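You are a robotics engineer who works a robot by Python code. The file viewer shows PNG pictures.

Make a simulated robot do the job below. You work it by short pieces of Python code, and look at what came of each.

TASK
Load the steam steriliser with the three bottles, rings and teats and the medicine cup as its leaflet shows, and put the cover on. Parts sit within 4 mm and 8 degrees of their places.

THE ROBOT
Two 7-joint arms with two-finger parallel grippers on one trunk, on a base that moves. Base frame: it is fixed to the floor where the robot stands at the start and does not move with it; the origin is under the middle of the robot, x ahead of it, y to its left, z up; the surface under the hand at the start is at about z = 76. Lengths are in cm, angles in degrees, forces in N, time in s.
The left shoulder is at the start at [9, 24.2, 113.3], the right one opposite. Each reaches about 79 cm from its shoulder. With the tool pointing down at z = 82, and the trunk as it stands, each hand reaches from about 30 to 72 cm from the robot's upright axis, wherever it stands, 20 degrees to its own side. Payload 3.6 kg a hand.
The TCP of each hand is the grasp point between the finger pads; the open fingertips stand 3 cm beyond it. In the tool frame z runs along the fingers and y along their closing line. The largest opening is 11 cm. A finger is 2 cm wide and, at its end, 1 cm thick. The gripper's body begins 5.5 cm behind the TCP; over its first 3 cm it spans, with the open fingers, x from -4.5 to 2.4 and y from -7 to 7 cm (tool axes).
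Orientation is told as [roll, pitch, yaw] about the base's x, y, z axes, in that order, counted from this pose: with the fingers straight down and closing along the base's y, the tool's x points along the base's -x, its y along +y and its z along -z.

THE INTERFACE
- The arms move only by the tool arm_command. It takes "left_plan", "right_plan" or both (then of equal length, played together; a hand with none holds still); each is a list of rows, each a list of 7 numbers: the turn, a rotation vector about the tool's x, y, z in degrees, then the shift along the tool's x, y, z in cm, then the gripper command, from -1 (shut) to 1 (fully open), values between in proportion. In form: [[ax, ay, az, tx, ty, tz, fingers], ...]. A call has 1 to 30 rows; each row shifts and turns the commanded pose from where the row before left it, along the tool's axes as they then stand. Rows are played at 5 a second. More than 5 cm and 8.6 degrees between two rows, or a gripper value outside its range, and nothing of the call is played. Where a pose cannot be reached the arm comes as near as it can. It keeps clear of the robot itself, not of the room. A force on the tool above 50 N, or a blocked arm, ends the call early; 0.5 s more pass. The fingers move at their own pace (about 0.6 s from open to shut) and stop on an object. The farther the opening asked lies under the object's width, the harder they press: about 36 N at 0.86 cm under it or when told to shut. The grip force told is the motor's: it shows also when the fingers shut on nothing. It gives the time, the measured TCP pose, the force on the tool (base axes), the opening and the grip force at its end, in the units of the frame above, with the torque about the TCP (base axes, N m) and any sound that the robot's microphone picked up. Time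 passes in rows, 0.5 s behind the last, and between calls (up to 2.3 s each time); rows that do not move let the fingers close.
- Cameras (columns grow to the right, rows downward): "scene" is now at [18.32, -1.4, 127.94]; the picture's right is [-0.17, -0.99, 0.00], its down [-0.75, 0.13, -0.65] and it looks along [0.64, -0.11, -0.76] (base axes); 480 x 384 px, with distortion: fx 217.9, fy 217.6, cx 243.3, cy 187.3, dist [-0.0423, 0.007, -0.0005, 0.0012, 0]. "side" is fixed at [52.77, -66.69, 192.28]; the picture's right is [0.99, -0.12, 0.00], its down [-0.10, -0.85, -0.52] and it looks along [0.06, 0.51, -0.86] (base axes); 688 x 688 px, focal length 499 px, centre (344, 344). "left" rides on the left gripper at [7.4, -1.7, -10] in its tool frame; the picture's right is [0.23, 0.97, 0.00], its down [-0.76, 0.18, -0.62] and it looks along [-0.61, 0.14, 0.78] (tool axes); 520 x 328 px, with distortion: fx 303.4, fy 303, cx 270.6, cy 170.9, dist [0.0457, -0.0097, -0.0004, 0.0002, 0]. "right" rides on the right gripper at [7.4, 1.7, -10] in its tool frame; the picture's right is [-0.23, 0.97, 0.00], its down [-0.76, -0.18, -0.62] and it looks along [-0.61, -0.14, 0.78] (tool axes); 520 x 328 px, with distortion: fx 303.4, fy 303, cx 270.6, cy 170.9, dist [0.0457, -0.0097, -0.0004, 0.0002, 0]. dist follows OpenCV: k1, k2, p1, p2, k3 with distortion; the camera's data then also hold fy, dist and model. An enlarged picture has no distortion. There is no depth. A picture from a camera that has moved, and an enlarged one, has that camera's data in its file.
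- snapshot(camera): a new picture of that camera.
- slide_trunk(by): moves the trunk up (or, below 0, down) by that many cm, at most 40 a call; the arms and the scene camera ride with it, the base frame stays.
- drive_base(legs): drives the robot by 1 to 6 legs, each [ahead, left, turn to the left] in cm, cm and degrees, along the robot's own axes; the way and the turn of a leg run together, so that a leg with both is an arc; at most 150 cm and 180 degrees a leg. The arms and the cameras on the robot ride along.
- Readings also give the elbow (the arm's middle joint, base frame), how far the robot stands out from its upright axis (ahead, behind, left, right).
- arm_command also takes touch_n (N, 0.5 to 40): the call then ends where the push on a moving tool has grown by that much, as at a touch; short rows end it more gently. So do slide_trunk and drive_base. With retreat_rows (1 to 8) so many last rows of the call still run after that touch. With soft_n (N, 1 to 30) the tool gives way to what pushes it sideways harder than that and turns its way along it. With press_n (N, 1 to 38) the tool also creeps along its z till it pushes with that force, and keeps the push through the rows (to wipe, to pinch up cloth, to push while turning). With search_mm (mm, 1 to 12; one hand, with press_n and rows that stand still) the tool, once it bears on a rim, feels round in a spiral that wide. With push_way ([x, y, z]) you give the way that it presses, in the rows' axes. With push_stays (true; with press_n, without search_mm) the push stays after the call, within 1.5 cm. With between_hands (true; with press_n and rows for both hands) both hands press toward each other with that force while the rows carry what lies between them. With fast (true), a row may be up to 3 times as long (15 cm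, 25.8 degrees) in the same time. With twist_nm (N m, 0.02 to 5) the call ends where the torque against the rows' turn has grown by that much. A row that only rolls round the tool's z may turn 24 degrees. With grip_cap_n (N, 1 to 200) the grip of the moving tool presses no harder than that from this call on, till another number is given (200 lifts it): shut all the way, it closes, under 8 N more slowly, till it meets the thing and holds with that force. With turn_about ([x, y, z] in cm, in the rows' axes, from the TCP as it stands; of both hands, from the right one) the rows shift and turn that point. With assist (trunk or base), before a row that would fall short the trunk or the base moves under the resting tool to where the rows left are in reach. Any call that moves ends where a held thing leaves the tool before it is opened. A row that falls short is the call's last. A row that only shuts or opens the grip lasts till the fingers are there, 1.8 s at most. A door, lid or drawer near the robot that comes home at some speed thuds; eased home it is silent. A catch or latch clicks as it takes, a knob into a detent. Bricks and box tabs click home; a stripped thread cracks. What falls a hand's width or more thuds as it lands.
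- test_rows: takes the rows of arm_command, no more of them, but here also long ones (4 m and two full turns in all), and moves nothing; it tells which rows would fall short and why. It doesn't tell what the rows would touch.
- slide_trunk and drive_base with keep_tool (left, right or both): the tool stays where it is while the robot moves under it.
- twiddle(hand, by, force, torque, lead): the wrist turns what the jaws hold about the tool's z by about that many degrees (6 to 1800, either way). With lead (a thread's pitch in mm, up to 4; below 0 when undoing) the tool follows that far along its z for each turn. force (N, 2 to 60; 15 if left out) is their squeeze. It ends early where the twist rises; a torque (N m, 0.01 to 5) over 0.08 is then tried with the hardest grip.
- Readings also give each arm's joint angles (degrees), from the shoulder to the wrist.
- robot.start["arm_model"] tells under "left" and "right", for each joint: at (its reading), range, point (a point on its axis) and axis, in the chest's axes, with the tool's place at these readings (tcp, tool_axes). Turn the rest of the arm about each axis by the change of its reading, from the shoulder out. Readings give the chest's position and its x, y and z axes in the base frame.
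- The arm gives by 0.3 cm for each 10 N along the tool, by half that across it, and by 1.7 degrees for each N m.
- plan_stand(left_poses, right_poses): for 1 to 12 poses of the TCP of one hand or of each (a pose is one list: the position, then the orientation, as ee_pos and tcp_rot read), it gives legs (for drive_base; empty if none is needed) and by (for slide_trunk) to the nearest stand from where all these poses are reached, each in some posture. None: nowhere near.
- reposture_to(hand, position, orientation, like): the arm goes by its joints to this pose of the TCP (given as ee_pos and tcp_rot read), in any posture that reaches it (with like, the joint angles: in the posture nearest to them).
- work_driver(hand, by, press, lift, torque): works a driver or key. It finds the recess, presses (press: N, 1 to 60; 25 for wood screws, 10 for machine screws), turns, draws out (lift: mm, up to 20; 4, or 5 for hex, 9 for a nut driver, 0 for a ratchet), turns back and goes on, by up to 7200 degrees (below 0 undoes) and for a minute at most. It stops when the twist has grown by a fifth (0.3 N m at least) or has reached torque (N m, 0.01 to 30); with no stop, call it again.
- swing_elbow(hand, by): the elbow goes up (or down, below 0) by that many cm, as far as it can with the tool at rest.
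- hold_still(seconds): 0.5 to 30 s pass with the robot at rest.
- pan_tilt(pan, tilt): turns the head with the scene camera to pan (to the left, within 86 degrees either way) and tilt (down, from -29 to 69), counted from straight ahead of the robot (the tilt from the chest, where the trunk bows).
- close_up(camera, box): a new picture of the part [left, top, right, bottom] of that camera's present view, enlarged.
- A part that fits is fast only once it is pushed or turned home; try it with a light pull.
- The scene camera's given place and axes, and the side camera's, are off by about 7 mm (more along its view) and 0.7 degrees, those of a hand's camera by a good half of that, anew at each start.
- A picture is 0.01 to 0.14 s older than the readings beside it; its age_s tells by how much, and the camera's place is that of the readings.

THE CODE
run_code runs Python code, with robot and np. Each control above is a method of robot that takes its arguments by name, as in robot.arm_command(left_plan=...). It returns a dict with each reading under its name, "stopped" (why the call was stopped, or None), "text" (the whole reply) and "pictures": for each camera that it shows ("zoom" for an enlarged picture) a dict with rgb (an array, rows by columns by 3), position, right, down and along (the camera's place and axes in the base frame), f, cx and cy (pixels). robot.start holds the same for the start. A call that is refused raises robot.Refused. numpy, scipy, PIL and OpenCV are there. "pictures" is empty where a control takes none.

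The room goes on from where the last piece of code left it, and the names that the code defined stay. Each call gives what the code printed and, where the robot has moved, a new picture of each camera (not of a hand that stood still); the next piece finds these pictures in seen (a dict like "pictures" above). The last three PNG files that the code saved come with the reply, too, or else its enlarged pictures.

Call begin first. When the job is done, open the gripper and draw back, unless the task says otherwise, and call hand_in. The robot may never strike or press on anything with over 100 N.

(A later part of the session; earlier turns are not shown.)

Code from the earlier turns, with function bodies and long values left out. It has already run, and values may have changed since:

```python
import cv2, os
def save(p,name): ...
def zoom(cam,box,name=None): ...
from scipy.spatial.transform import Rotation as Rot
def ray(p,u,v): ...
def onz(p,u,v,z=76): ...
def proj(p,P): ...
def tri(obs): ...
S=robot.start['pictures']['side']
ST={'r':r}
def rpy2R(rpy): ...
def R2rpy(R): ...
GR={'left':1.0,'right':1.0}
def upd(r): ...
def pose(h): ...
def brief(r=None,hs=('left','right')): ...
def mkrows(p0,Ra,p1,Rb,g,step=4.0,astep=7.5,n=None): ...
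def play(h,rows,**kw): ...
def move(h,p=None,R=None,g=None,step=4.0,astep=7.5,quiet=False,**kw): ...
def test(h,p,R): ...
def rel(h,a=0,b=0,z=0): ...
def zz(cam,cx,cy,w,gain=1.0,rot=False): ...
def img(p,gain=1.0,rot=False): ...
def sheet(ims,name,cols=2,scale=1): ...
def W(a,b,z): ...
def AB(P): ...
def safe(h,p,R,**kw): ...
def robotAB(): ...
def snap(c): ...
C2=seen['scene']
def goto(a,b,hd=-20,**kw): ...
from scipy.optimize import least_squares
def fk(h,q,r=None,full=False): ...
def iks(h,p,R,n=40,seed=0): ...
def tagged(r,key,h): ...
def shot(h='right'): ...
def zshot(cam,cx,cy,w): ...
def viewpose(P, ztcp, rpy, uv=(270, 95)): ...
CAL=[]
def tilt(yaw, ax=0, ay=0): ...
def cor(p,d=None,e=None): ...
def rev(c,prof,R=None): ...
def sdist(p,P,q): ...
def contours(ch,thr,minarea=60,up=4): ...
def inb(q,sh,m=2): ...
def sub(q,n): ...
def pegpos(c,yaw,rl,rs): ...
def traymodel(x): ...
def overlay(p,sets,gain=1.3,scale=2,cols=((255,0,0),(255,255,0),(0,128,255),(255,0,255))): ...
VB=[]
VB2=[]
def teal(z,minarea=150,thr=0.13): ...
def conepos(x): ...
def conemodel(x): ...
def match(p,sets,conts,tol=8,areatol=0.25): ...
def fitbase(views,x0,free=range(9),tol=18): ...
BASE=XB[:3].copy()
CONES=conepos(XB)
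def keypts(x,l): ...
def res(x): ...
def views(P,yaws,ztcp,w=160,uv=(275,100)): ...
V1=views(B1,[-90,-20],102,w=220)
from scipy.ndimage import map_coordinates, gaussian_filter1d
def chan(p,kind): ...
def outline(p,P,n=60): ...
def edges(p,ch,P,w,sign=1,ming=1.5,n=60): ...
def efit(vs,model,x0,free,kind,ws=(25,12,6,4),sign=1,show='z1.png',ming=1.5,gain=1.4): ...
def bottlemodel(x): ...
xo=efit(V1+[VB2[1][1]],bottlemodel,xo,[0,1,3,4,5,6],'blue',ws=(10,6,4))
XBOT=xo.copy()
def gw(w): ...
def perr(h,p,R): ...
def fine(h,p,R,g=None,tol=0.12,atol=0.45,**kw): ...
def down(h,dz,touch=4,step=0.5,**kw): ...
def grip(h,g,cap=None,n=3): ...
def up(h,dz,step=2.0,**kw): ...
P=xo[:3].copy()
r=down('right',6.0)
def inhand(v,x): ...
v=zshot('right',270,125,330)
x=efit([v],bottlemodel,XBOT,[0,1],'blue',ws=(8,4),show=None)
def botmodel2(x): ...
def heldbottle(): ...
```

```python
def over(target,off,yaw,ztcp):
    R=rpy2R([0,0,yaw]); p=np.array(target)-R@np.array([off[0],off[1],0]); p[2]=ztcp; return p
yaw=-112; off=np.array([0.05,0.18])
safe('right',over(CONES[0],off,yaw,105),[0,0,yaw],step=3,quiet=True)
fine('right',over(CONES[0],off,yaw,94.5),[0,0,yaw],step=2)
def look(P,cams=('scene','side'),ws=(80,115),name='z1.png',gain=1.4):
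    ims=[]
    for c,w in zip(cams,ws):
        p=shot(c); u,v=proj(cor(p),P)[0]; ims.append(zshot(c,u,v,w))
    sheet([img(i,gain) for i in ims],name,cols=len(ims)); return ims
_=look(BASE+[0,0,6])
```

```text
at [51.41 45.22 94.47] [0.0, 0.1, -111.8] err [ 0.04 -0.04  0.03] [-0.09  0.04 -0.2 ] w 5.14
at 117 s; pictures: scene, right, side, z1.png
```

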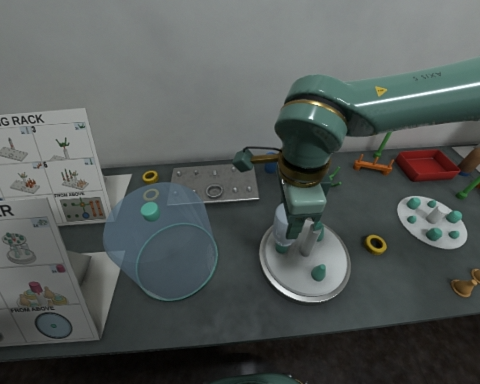

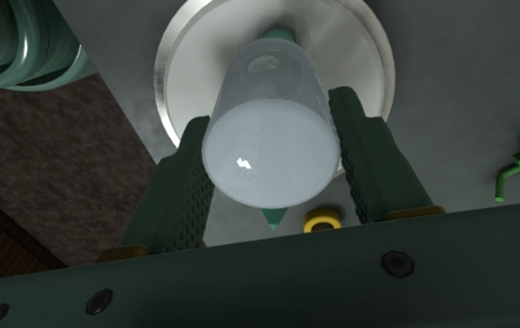

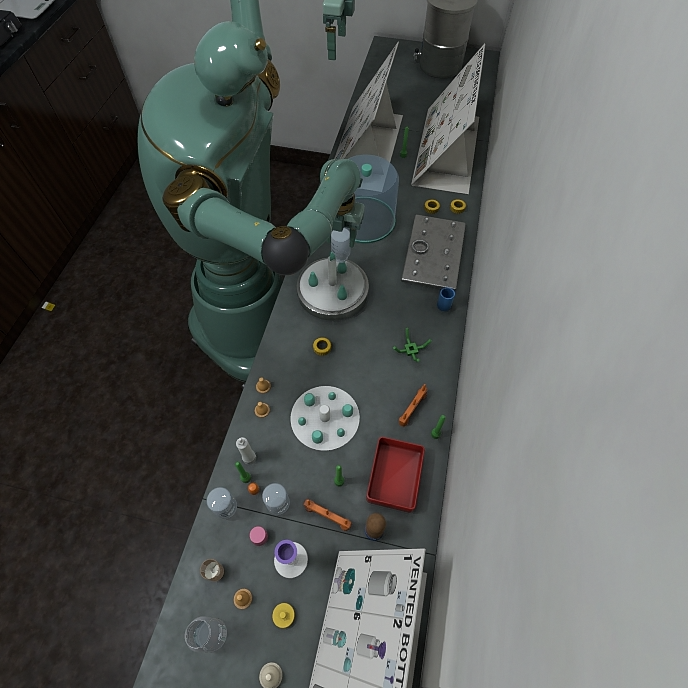

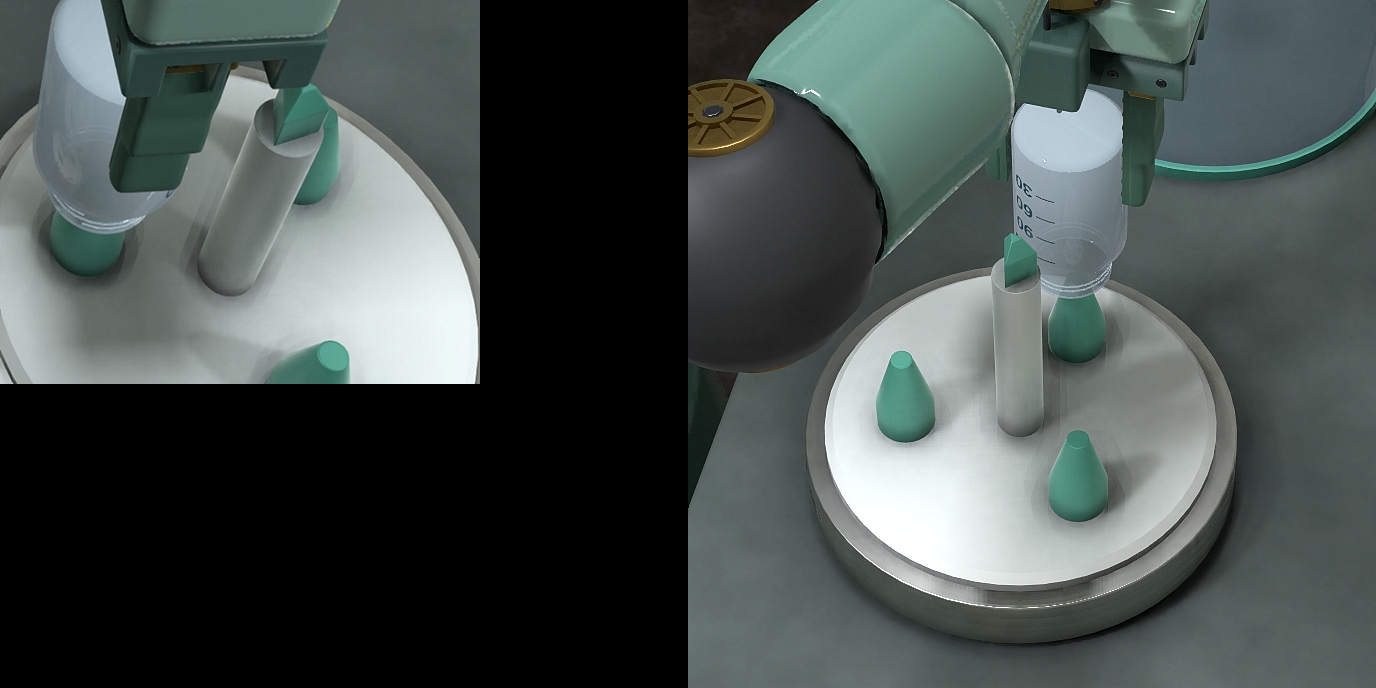

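```python
r=down('right',4.7,touch=3,step=0.4)
if not r['stopped']: r=down('right',1.0,touch=2.5,step=0.1)
r=upd(robot.hold_still(seconds=0.6)); brief(r,('right',))
_=look(BASE+[0,0,6])
```

```text
down 4.7 -> [51.47 45.21 89.81] F [1.6, -1.8, 1.1] stopped: None
down 1.0 -> [51.54 45.3  89.49] F [2.6, -1.1, -0.1] stopped: stopped in row 8 (right hand): the force on the tool changed by as much as was asked; the commanded pose now lies on the row's line, as far along as the tool got
t 122.2 stopped: None base [28.28, 48.97, -19.8]
  right [63.96, 24.93, 89.47] [0.4, -0.2, -112.1] F [1.7, -1.1, 0.6] T [-0.11, -0.14, -0.01] w 5.14 g 10.8 q [111.7, 31.8, -106.5, 121.5, -116.6, 90.9, -26.1]
at 122 s; pictures: scene, right, side, z1.png
```

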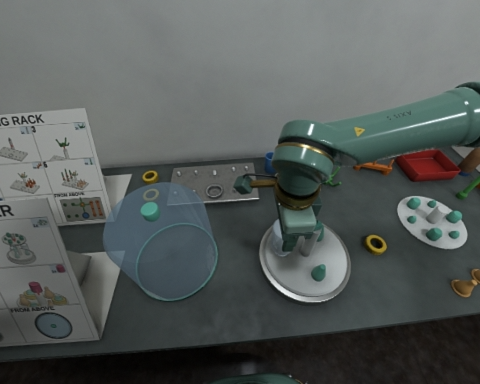

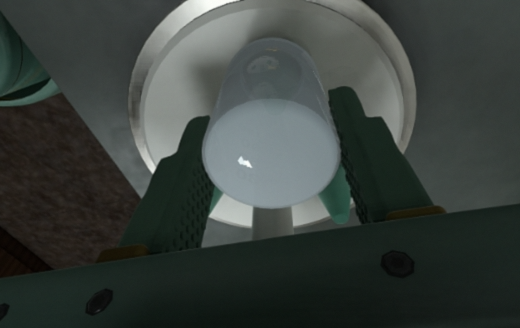

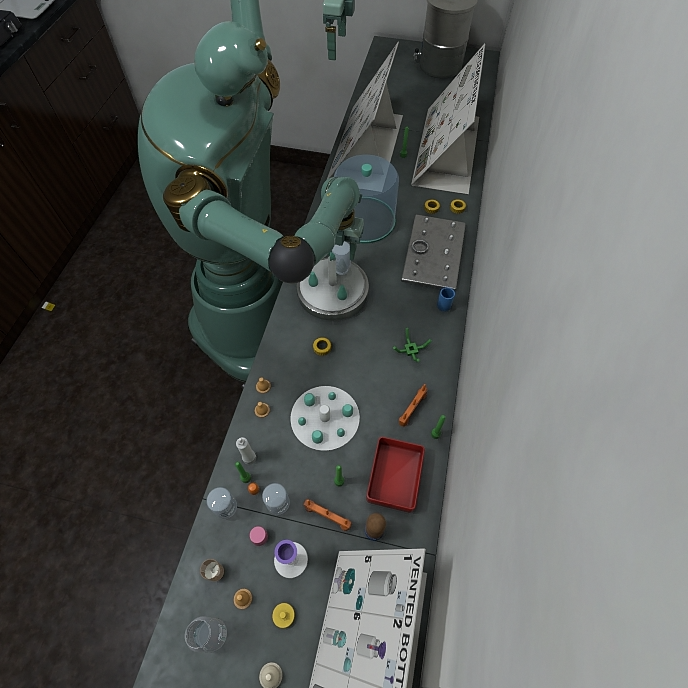

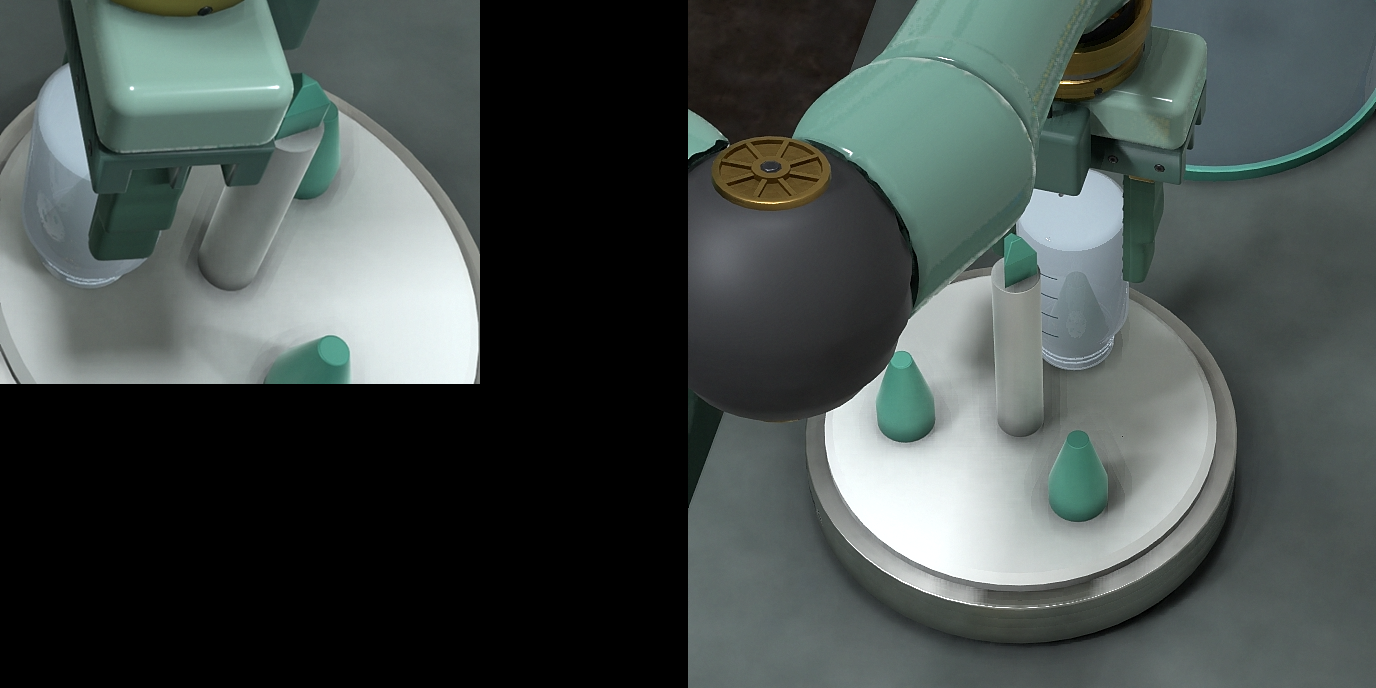

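```python
play('right',[[0,0,0,0,0.1,0,-1]]*1); r=upd(robot.hold_still(seconds=0.6)); brief(r,('right',))
r=play('right',[[0,0,0,0,0,0.1,-1]]*2+[[0,0,0,0,0,0,-1]]*3); brief(r,('right',))
```

```text
t 123.3 stopped: None base [28.28, 48.97, -19.8]
  right [63.89, 24.9, 89.37] [0.2, -0.2, -112.1] F [0.7, -0.5, -0.4] T [0.01, -0.01, 0.0] w 5.14 g 10.7 q [111.7, 31.8, -106.4, 121.2, -116.2, 91.0, -26.6]
t 124.4 stopped: None base [28.28, 48.96, -19.8]
  right [63.86, 24.91, 89.32] [0.3, -0.3, -112.1] F [0.3, -1.3, 4.1] T [-0.05, -0.06, 0.02] w 5.14 g 11.0 q [111.6, 31.8, -106.5, 121.3, -116.5, 90.9, -26.3]
  >> right joints allow a turn about the tool's z of: [230.0, -150.0]
at 124 s; pictures: scene, side
```

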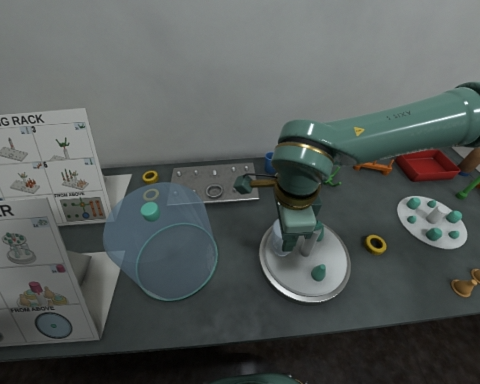

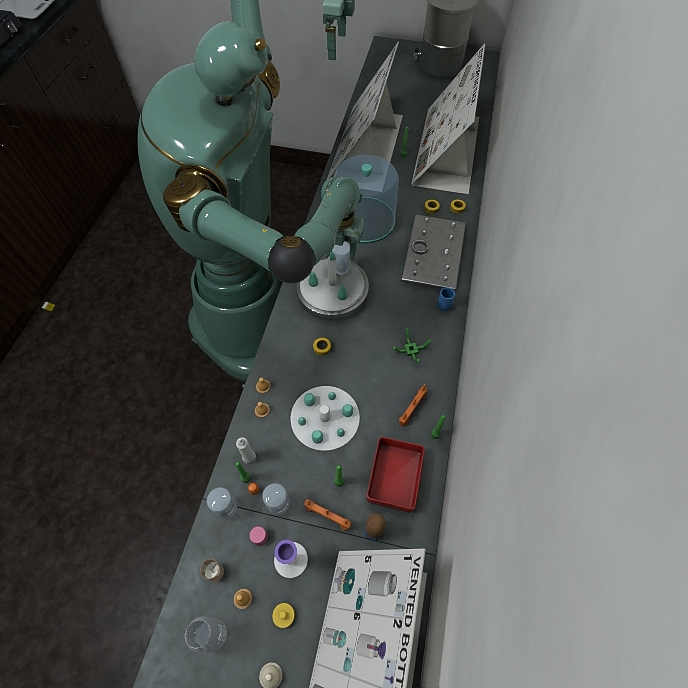

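```python
grip('right',gw(7.2),n=3)
up('right',8,step=1.5); up('right',8,step=3)
_=look(BASE+[0,0,6],name='z2.png')
safe('right',W(47,30,106),[0,0,-50],g=1,quiet=True)
goto(7,15)
print(AB(pose('right')[0]))
B2=W(41,-25.3,81); B3=W(52.3,-21.8,81)
V2=views((B2+B3)/2,[-20,-80],103,w=330)
sheet([img(v,1.4) for v in V2],'z1.png',scale=1.5)
```

```text
grip w 7.23 force 0.1 F [-0.1, -0.1, -0.4] None
t 127.8 stopped: None base [28.28, 48.97, -19.8]
  right [63.91, 24.86, 97.19] [0.3, -0.3, -112.1] F [-0.4, 0.5, -0.1] T [-0.01, -0.02, 0.01] w 7.23 g 0.1 q [120.5, 32.8, -100.7, 120.9, -107.7, 98.4, -32.1]
  >> right joints allow a turn about the tool's z of: [240.0, -140.0]
t 129.0 stopped: None base [28.28, 48.97, -19.8]
  right [63.73, 24.79, 105.07] [0.3, -0.3, -112.1] F [-0.4, -0.5, 0.6] T [-0.02, 0.01, -0.01] w 7.23 g 0.0 q [129.5, 32.8, -95.9, 116.5, -100.0, 107.0, -39.7]
  >> right joints allow a turn about the tool's z of: [240.0, -130.0]
drive [ -3.  -40.7  -0.2] -> (array([ 7.05, 14.6 ]), -20.5) None
[ 43.85 -10.93 105.88]
-20 right hand would fall short: row 5 (row 5: joint 1, 7 at its end (1 is at the shoulder); short by 1.9 cm and 4.0 degrees; another posture of the arm reaches the last pose; with assist the robot looks for a place from which the rows are in reach)
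view -80 [ 43.84 -16.45 103.04]
at 136 s; pictures: scene, right, left, side, z2.png, z1.png
```

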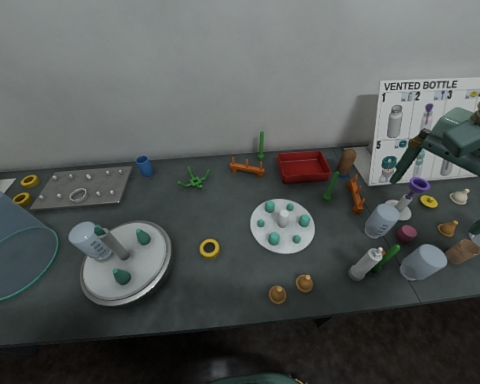

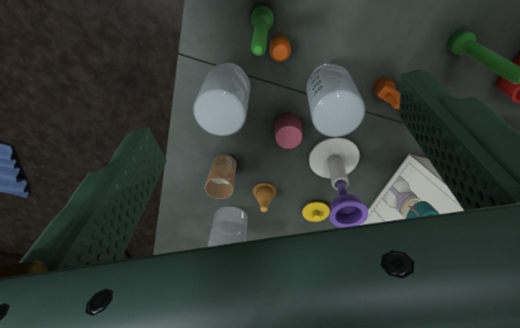

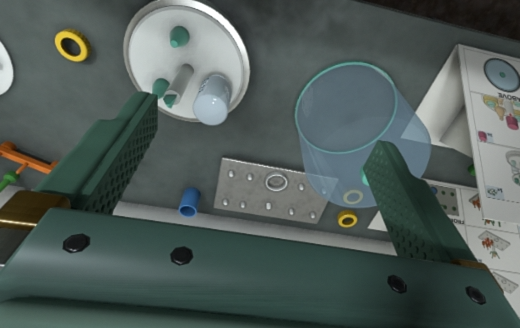

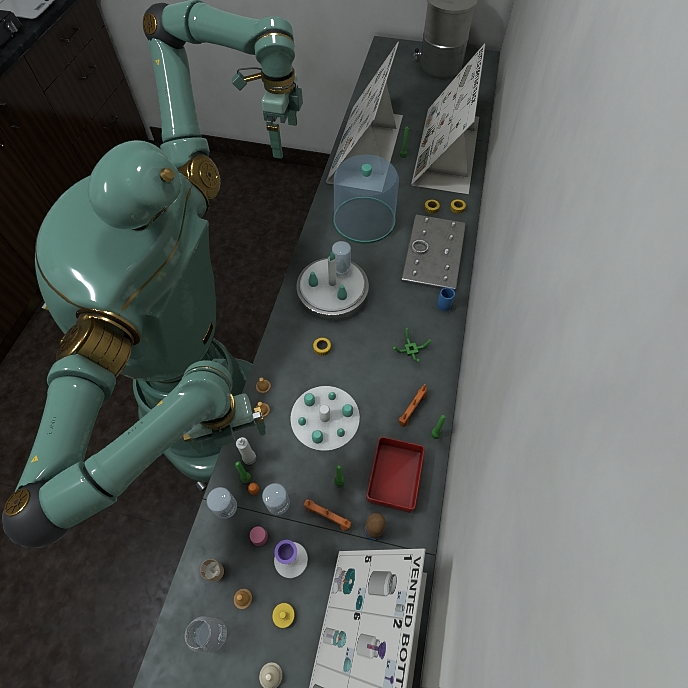

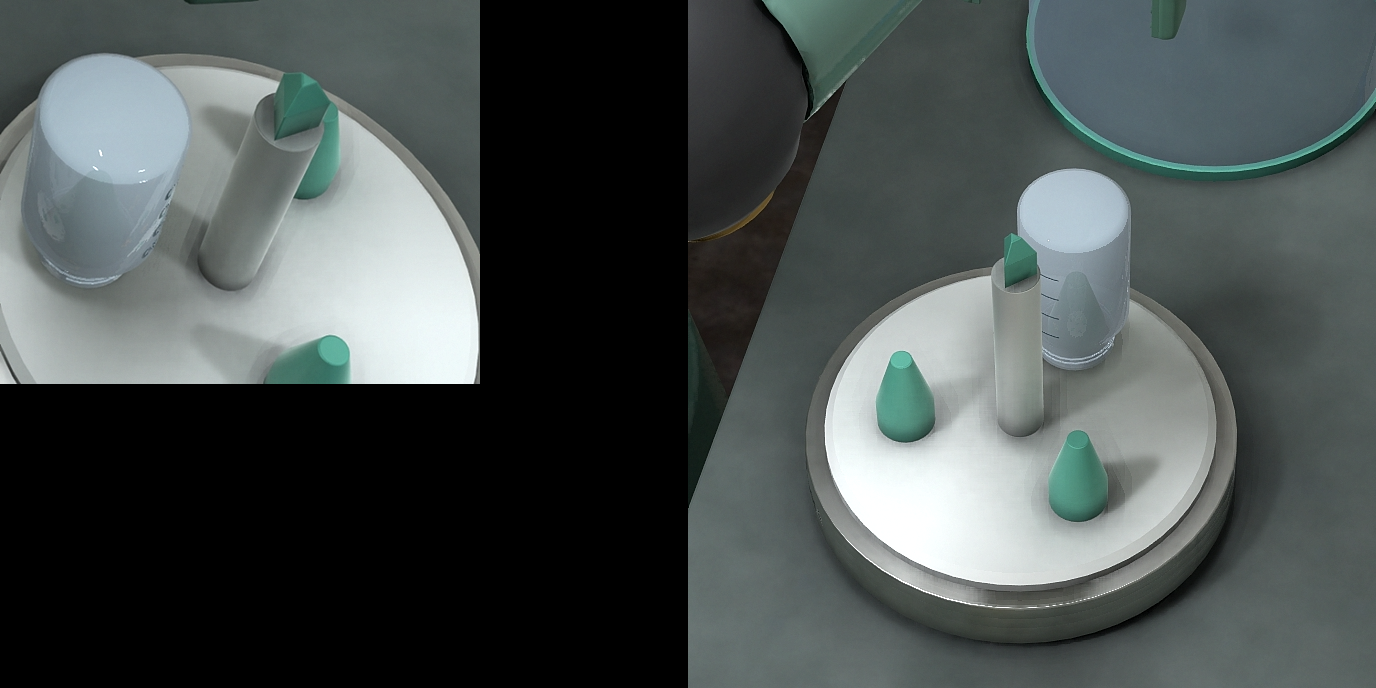

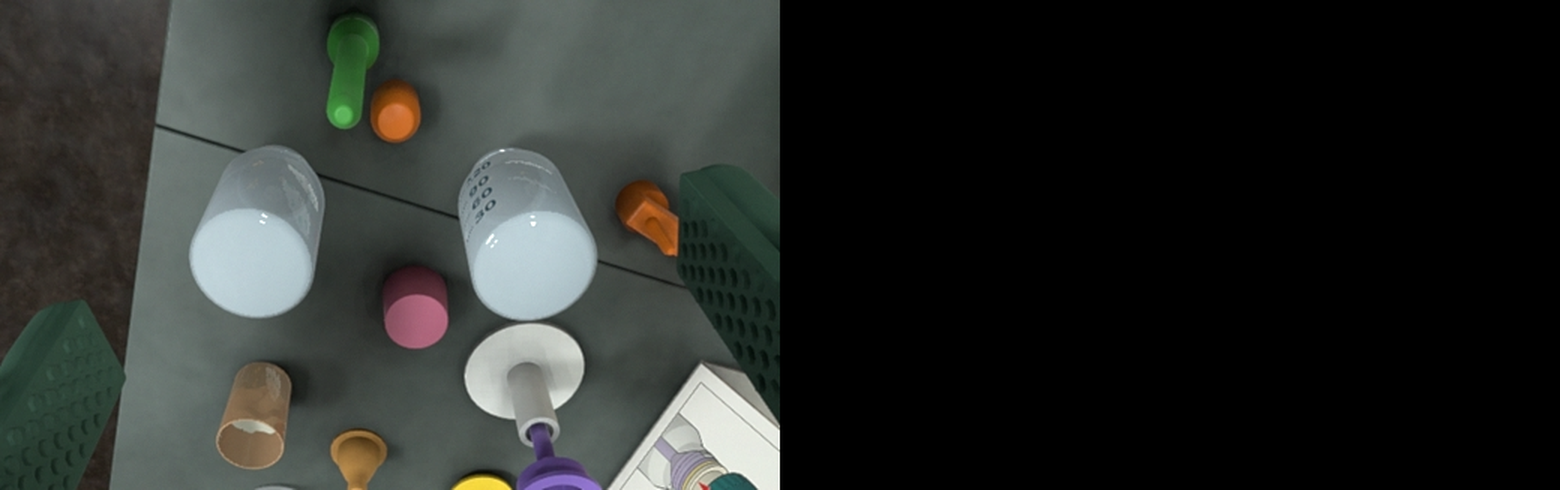

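```python
VA=shot()
V2+=views((B2+B3)/2,[-140],103,w=330)
VA2=shot()
XB2=efit(V2,bottlemodel,np.r_[W(41,-25.3,76),XBOT[3:]],[0,1],'blue',ws=(20,10,4),show='z1.png')
XB3=efit(V2,bottlemodel,np.r_[W(52.3,-21.8,76),XBOT[3:]],[0,1],'blue',ws=(20,10,4),show='z2.png')
Sx=seen['side']
for k,a,b in [('green stick',(258,48),(237.5,464)),('purple',(349,211),(286,552)),('brown cup',(219,187),(211,570)),('teat3',(264,208),(239.5,596.5)),('pink',(289,136),(257,535))]:
    X,e=tri([(cor(VA),*a),(S,*b)]); print(k,AB(X),e)
X,e=tri([(C2,242.6,211.6),(S,241,440)]); print('white post',AB(X),e)
X,e=tri([(C2,364.5,190),(S,200,633)]); print('big bottle',AB(X),e)
```

```text
view -140 [ 51.54 -17.28 103.08]
fit [ 41.   -24.99  76.  ] [2.6  9.16 2.06 2.01] median px 0.4 n 108
fit [ 52.29 -21.56  76.  ] [2.6  9.16 2.06 2.01] median px 0.36 n 120
green stick [ 42.69 -17.28  87.06] [0.19, 0.19]
purple [ 57.87 -31.85  87.03] [0.18, 0.18]
brown cup [ 42.96 -38.04  81.19] [0.01, 0.01]
teat3 [ 50.12 -41.23  80.05] [0.11, 0.11]
pink [ 49.71 -28.99  78.83] [0.23, 0.23]
white post [ 41.74 -12.96  88.43] [0.48, 0.48]
big bottle [ 46.51 -49.06  88.7 ] [0.43, 0.43]
at 139 s; pictures: scene, right, side, z1.png, z2.png
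```

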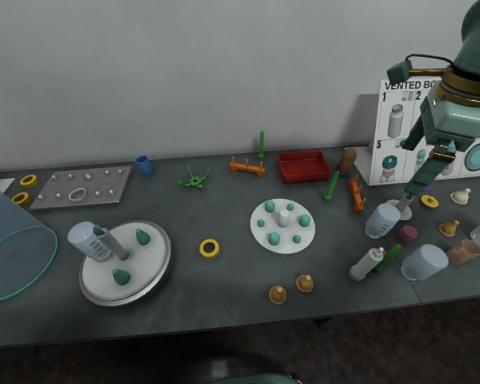

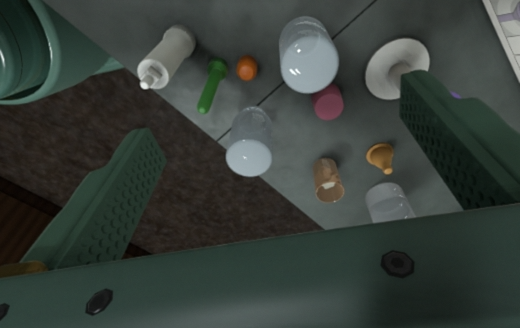

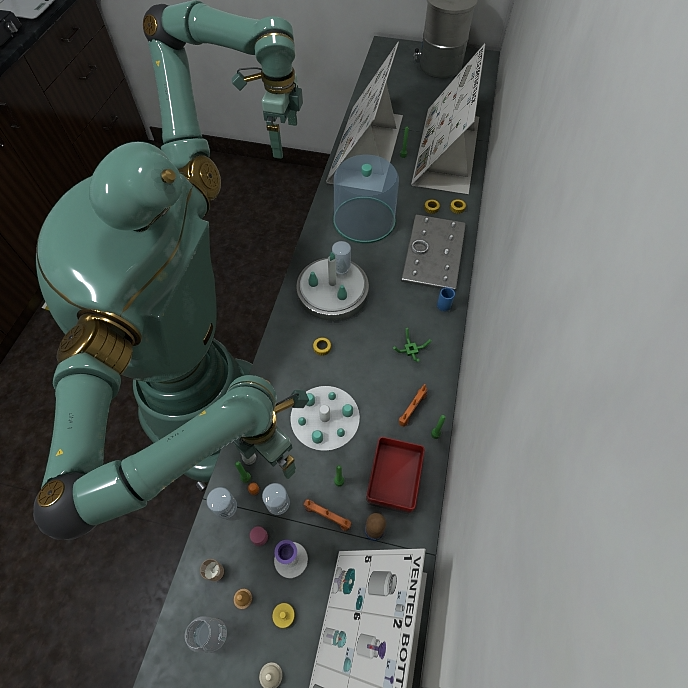

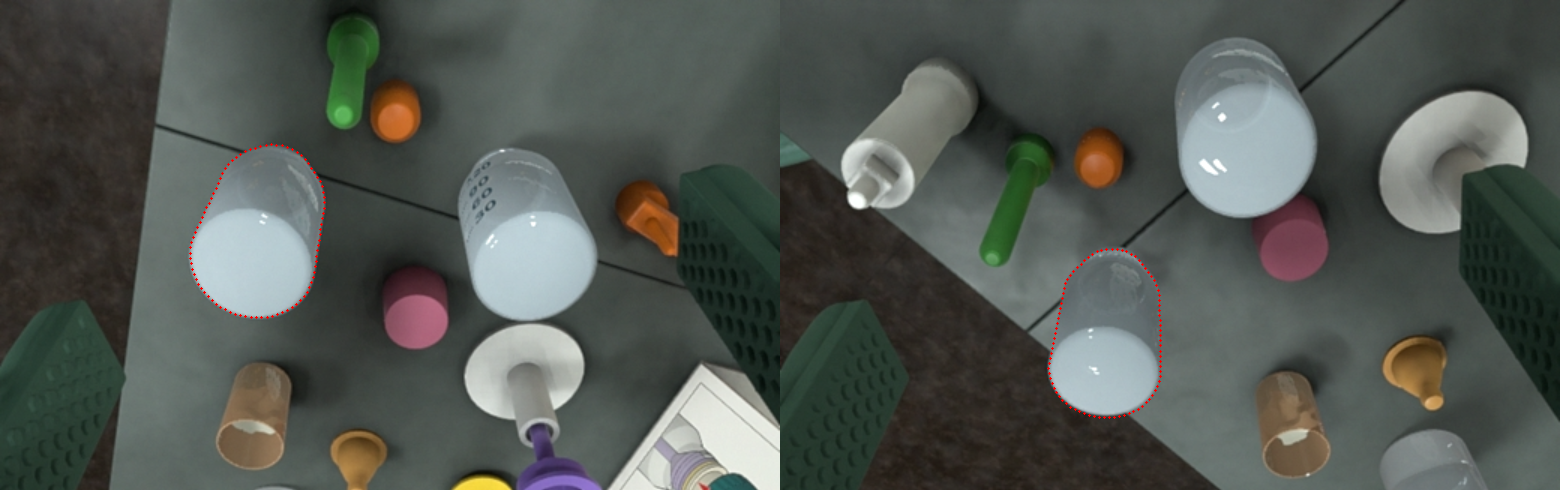

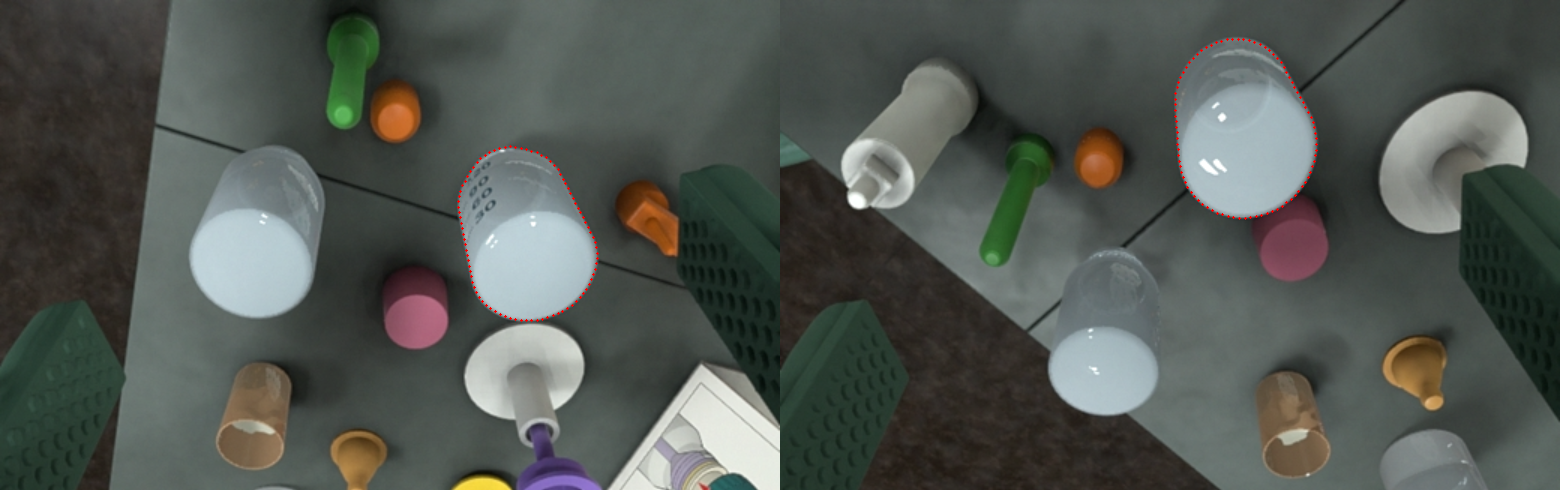

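```python
def approach_bottle(X,yaw):
    safe('right',[X[0],X[1],98],[0,0,yaw],g=gw(7.2),quiet=True)
    fine('right',[X[0],X[1],91],[0,0,yaw],step=2)
    r=down('right',6.0)
    upd(robot.hold_still(seconds=0.5))
    v=zshot('right',270,125,330); x=efit([v],bottlemodel,X,[0,1],'blue',ws=(8,4),show=None); print('in tool',inhand(v,x))
approach_bottle(XB2,-100)
```

```text
at [ 40.93 -25.08  91.09] [0.0, -0.1, -99.7] err [ 0.1   0.06 -0.09] [ 0.1  -0.02 -0.3 ] w 7.25
down 6.0 -> [ 40.95 -25.16  85.22] F [0.6, 0.2, 0.4] stopped: None
fit [ 41.05 -25.04  76.  ] [2.6  9.16 2.06 2.01] median px 0.58 n 59
in tool [0.11 0.12 9.26]
at 148 s; pictures: scene, right, side, 281_zoom.png
```

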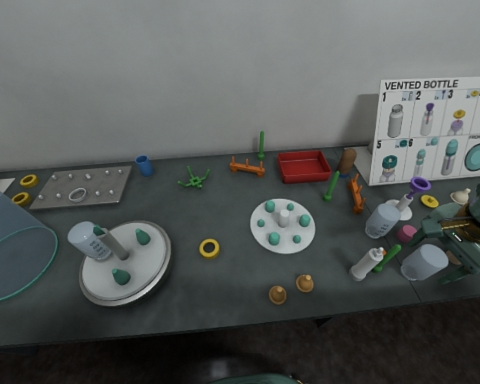

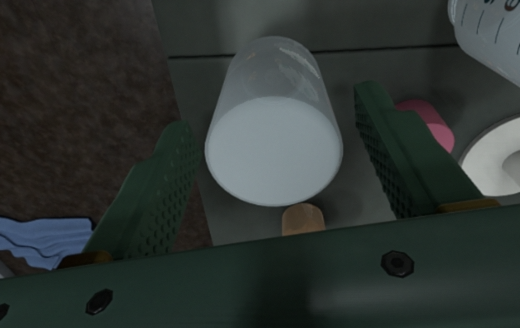

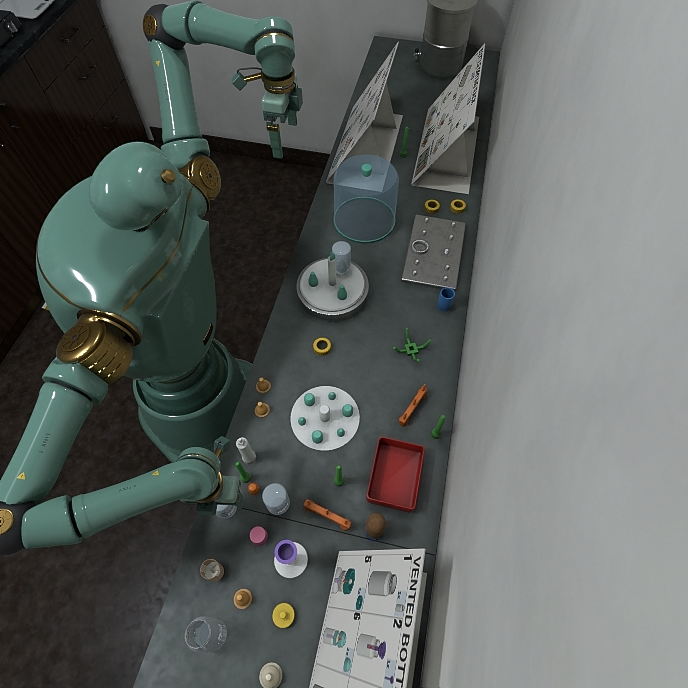

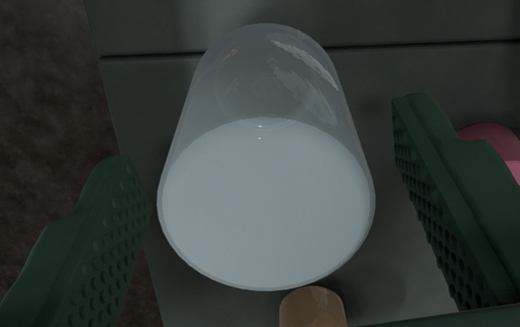

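```python
grip('right',-1,cap=12,n=3)
up('right',3,step=1.0); up('right',17,step=2.5)
upd(robot.hold_still(seconds=0.5))
top,neck=heldbottle()
safe('right',W(46,-5,105.5),[0,0,-50],step=3,quiet=True)
goto(7,46)
yaw=-20; off=np.array([(top[0]+neck[0])/2-0.1,0.03])
safe('right',over(CONES[1],off,yaw,105),[0,0,yaw],step=3,quiet=True)
fine('right',over(CONES[1],off,yaw,94.7),[0,0,yaw],step=2)
_=look(BASE+[0,0,6],name='z2.png')
```

```text
grip w 5.09 force 10.6 F [0.5, -0.6, -0.5] None
t 151.5 stopped: None base [11.64, 11.33, -20.5]
  right [29.8, -37.51, 88.14] [-0.1, 0.0, -99.7] F [0.0, -0.1, 0.1] T [0.05, -0.01, -0.03] w 5.09 g 10.9 q [122.5, 95.4, -118.2, 133.4, -129.1, 103.0, -94.1]
  >> right joints allow a turn about the tool's z of: [270.0, -80.0]
t 153.4 stopped: None base [11.64, 11.33, -20.5]
  right [29.93, -37.63, 105.24] [0.2, -0.1, -99.8] F [-0.3, -1.2, -0.5] T [0.0, -0.01, 0.0] w 5.09 g 10.4 q [131.1, 89.8, -90.7, 128.1, -129.6, 145.0, -116.7]
  >> right joints allow a turn about the tool's z of: [280.0, -50.0]
fit [ 40.9  -24.92 105.15] [ 2.6   9.16  2.06  2.01 -0.58 -0.58] median px 0.36 n 60
top in tool [ 0.19 -0.06  0.06] neck in tool [0.15 0.03 9.22]
drive [-0.3 31.4  0.5] -> (array([ 7.1 , 46.74]), -19.9) None
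at [44.79 38.85 94.73] [0.2, 0.3, -19.9] err [ 0.08 -0.07 -0.03] [-0.29 -0.21 -0.1 ] w 5.09
at 162 s; pictures: scene, right, left, side, z1.png, z2.png
```

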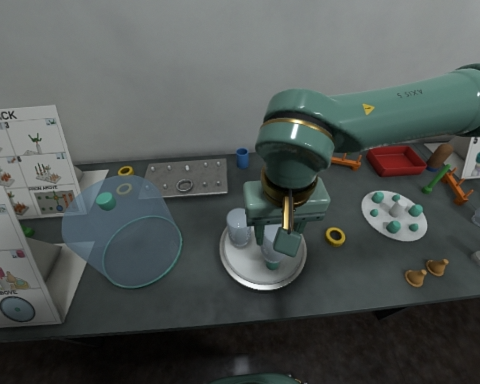

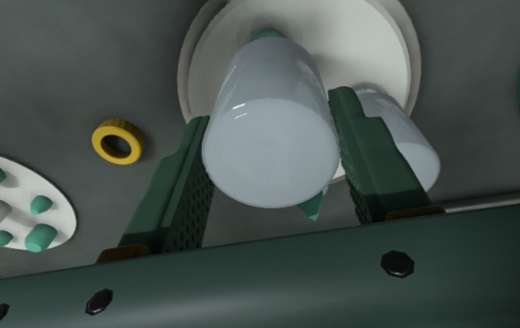

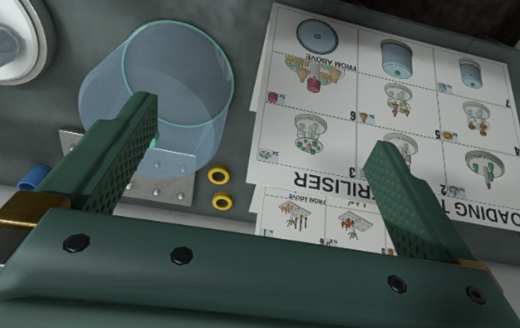

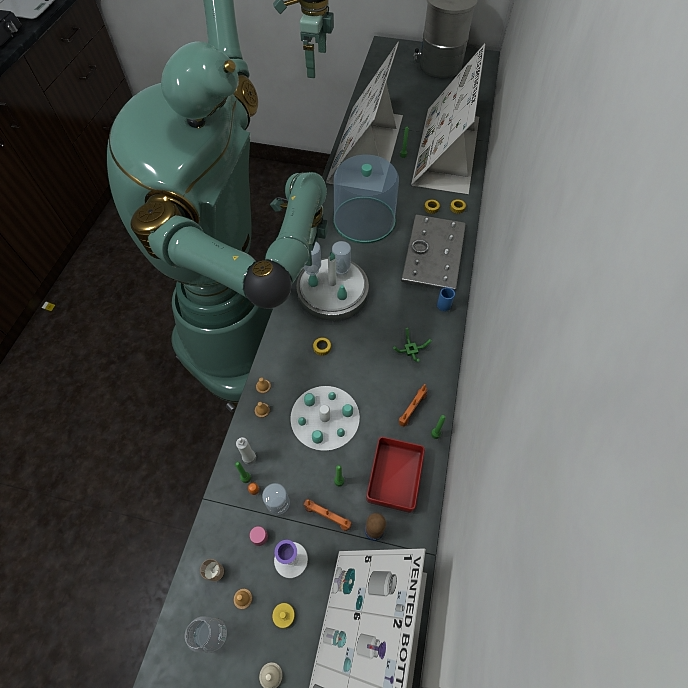

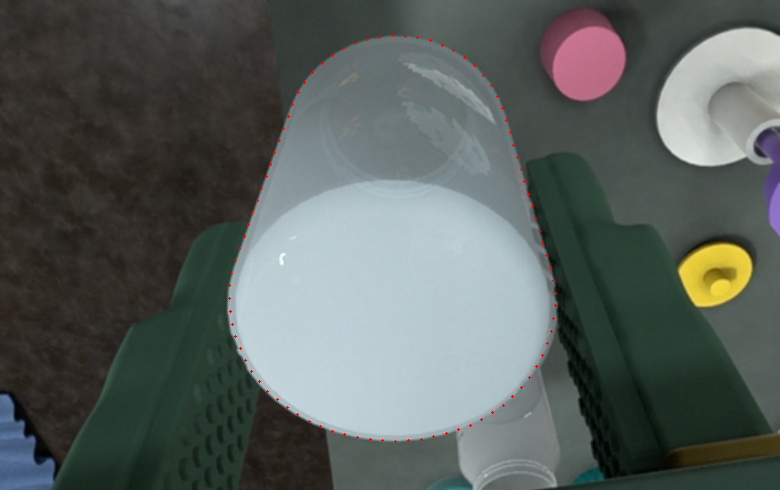

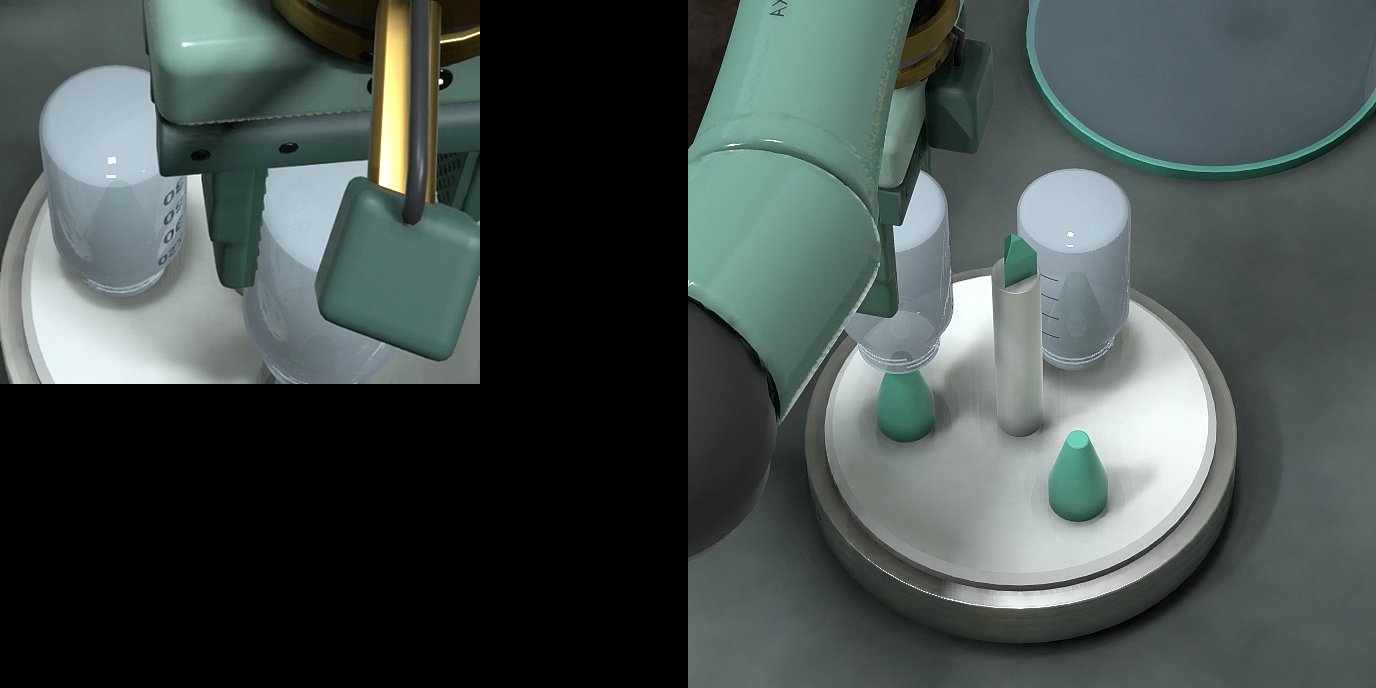

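```python
allv=[c[0] for c in CAL]+[c[0] for c in VB+VB2]
pos=np.array([v['T'][1].T@(np.array(v['position'])-v['T'][0]) for v in allv]); print(np.median(pos,0),pos.std(0))
MP=np.median(pos,0); MA=np.median([v['T'][1].T@np.array([v['right'],v['down'],v['along']]).T for v in allv],0)
u_,_,vt_=np.linalg.svd(MA); MA=u_@vt_
def tagged(r,key,h):
    p=dict(r['pictures'][key]); p['hand']=h
    if h=='right':
        A=np.array([p['right'],p['down'],p['along']]).T; u_,_,vt_=np.linalg.svd(A@MA.T); R=u_@vt_
        p['T']=(np.array(p['position'])-R@MP,R)
    else: p['T']=pose(h) if h else None
    return p
def seat(zexp,touch=2.5,margin=0.6,extra=0.35,fast=0.4):
    z=pose('right')[0][2]; r=down('right',z-zexp-margin,touch=3,step=fast)
    if not r['stopped']: r=down('right',margin+extra,touch=touch,step=0.08)
    r=upd(robot.hold_still(seconds=0.6)); brief(r,('right',)); return r
r=seat(89.4)
if pose('right')[0][2]<89.75:
    grip('right',gw(7.0),n=3); up('right',8,step=1.5); up('right',8,step=3)
_=look(BASE+[0,0,6],name='z2.png')
```

```text
[ 7.35  1.69 -9.94] [0.08 0.11 0.07]
down 4.729999999999999 -> [44.87 39.02 90.06] F [0.2, -1.9, 0.3] stopped: None
down 0.95 -> [44.86 38.77 89.39] F [-0.1, 0.4, 1.3] stopped: stopped in row 11 (right hand): the force on the tool changed by as much as was asked; the commanded pose now lies on the row's line, as far along as the tool got
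t 168.1 stopped: None base [22.65, 41.45, -20.0]
  right [55.38, 21.14, 89.4] [-0.1, 0.2, -19.9] F [-0.5, -1.5, -0.9] T [-0.19, 0.01, 0.0] w 5.09 g 10.4 q [105.6, 27.7, -100.2, 125.0, -122.1, 97.5, -112.5]
grip w 7.0 force 0.0 F [-1.2, -0.4, -0.6] None
t 170.8 stopped: None base [22.65, 41.45, -19.9]
  right [55.39, 21.24, 97.33] [0.4, 0.2, -20.5] F [0.1, -0.8, -0.1] T [0.0, 0.02, 0.02] w 7.0 g 0.0 q [114.5, 28.7, -93.0, 124.7, -111.9, 103.8, -116.5]
  >> right joints allow a turn about the tool's z of: [320.0, -60.0]
t 171.8 stopped: None base [22.65, 41.45, -19.9]
  right [55.26, 21.34, 105.4] [0.5, 0.1, -20.3] F [0.0, 0.0, 0.9] T [-0.01, 0.0, 0.01] w 7.0 g 0.0 q [123.8, 28.5, -87.2, 120.1, -103.1, 111.1, -123.1]
  >> right joints allow a turn about the tool's z of: [320.0, -50.0]
at 172 s; pictures: scene, right, side, z2.png
```

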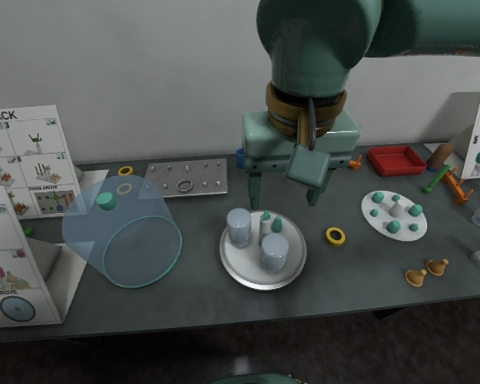

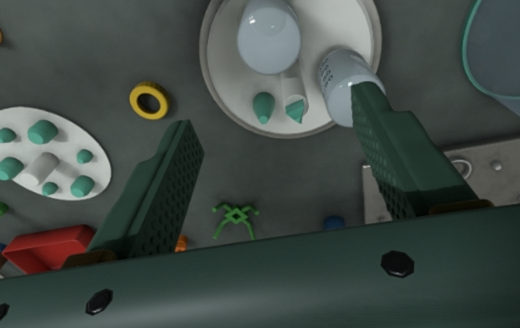

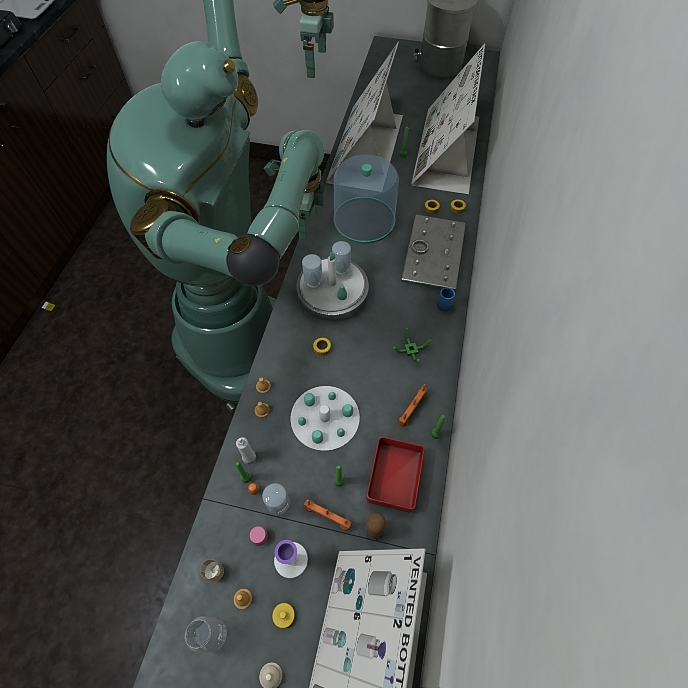

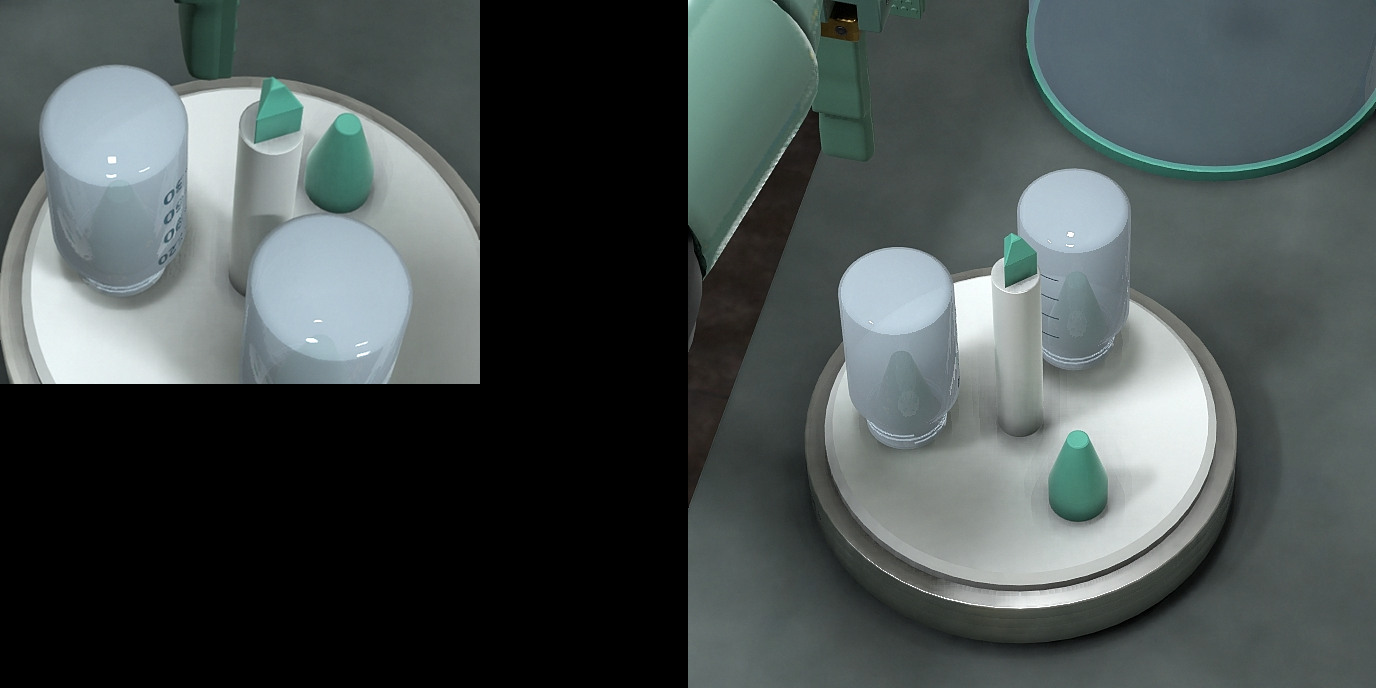

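```python
safe('right',W(46,22,105.5),[0,0,-70],quiet=True)
goto(7,14)
approach_bottle(XB3,-95)
```

```text
drive [ -0.2 -32.7  -0.1] -> (array([ 6.92, 13.68]), -19.8) None
at [ 52.32 -21.46  91.01] [-0.1, 0.2, -95.0] err [-0.07 -0.08 -0.01] [-0.21 -0.08 -0.  ] w 7.24
down 6.0 -> [ 52.29 -21.59  85.01] F [0.3, -0.8, 0.8] stopped: None
fit [ 52.18 -21.52  76.  ] [2.6  9.16 2.06 2.01] median px 0.32 n 60
in tool [-0.18  0.04  8.92]
at 184 s; pictures: scene, right, left, side, 324_zoom.png
```

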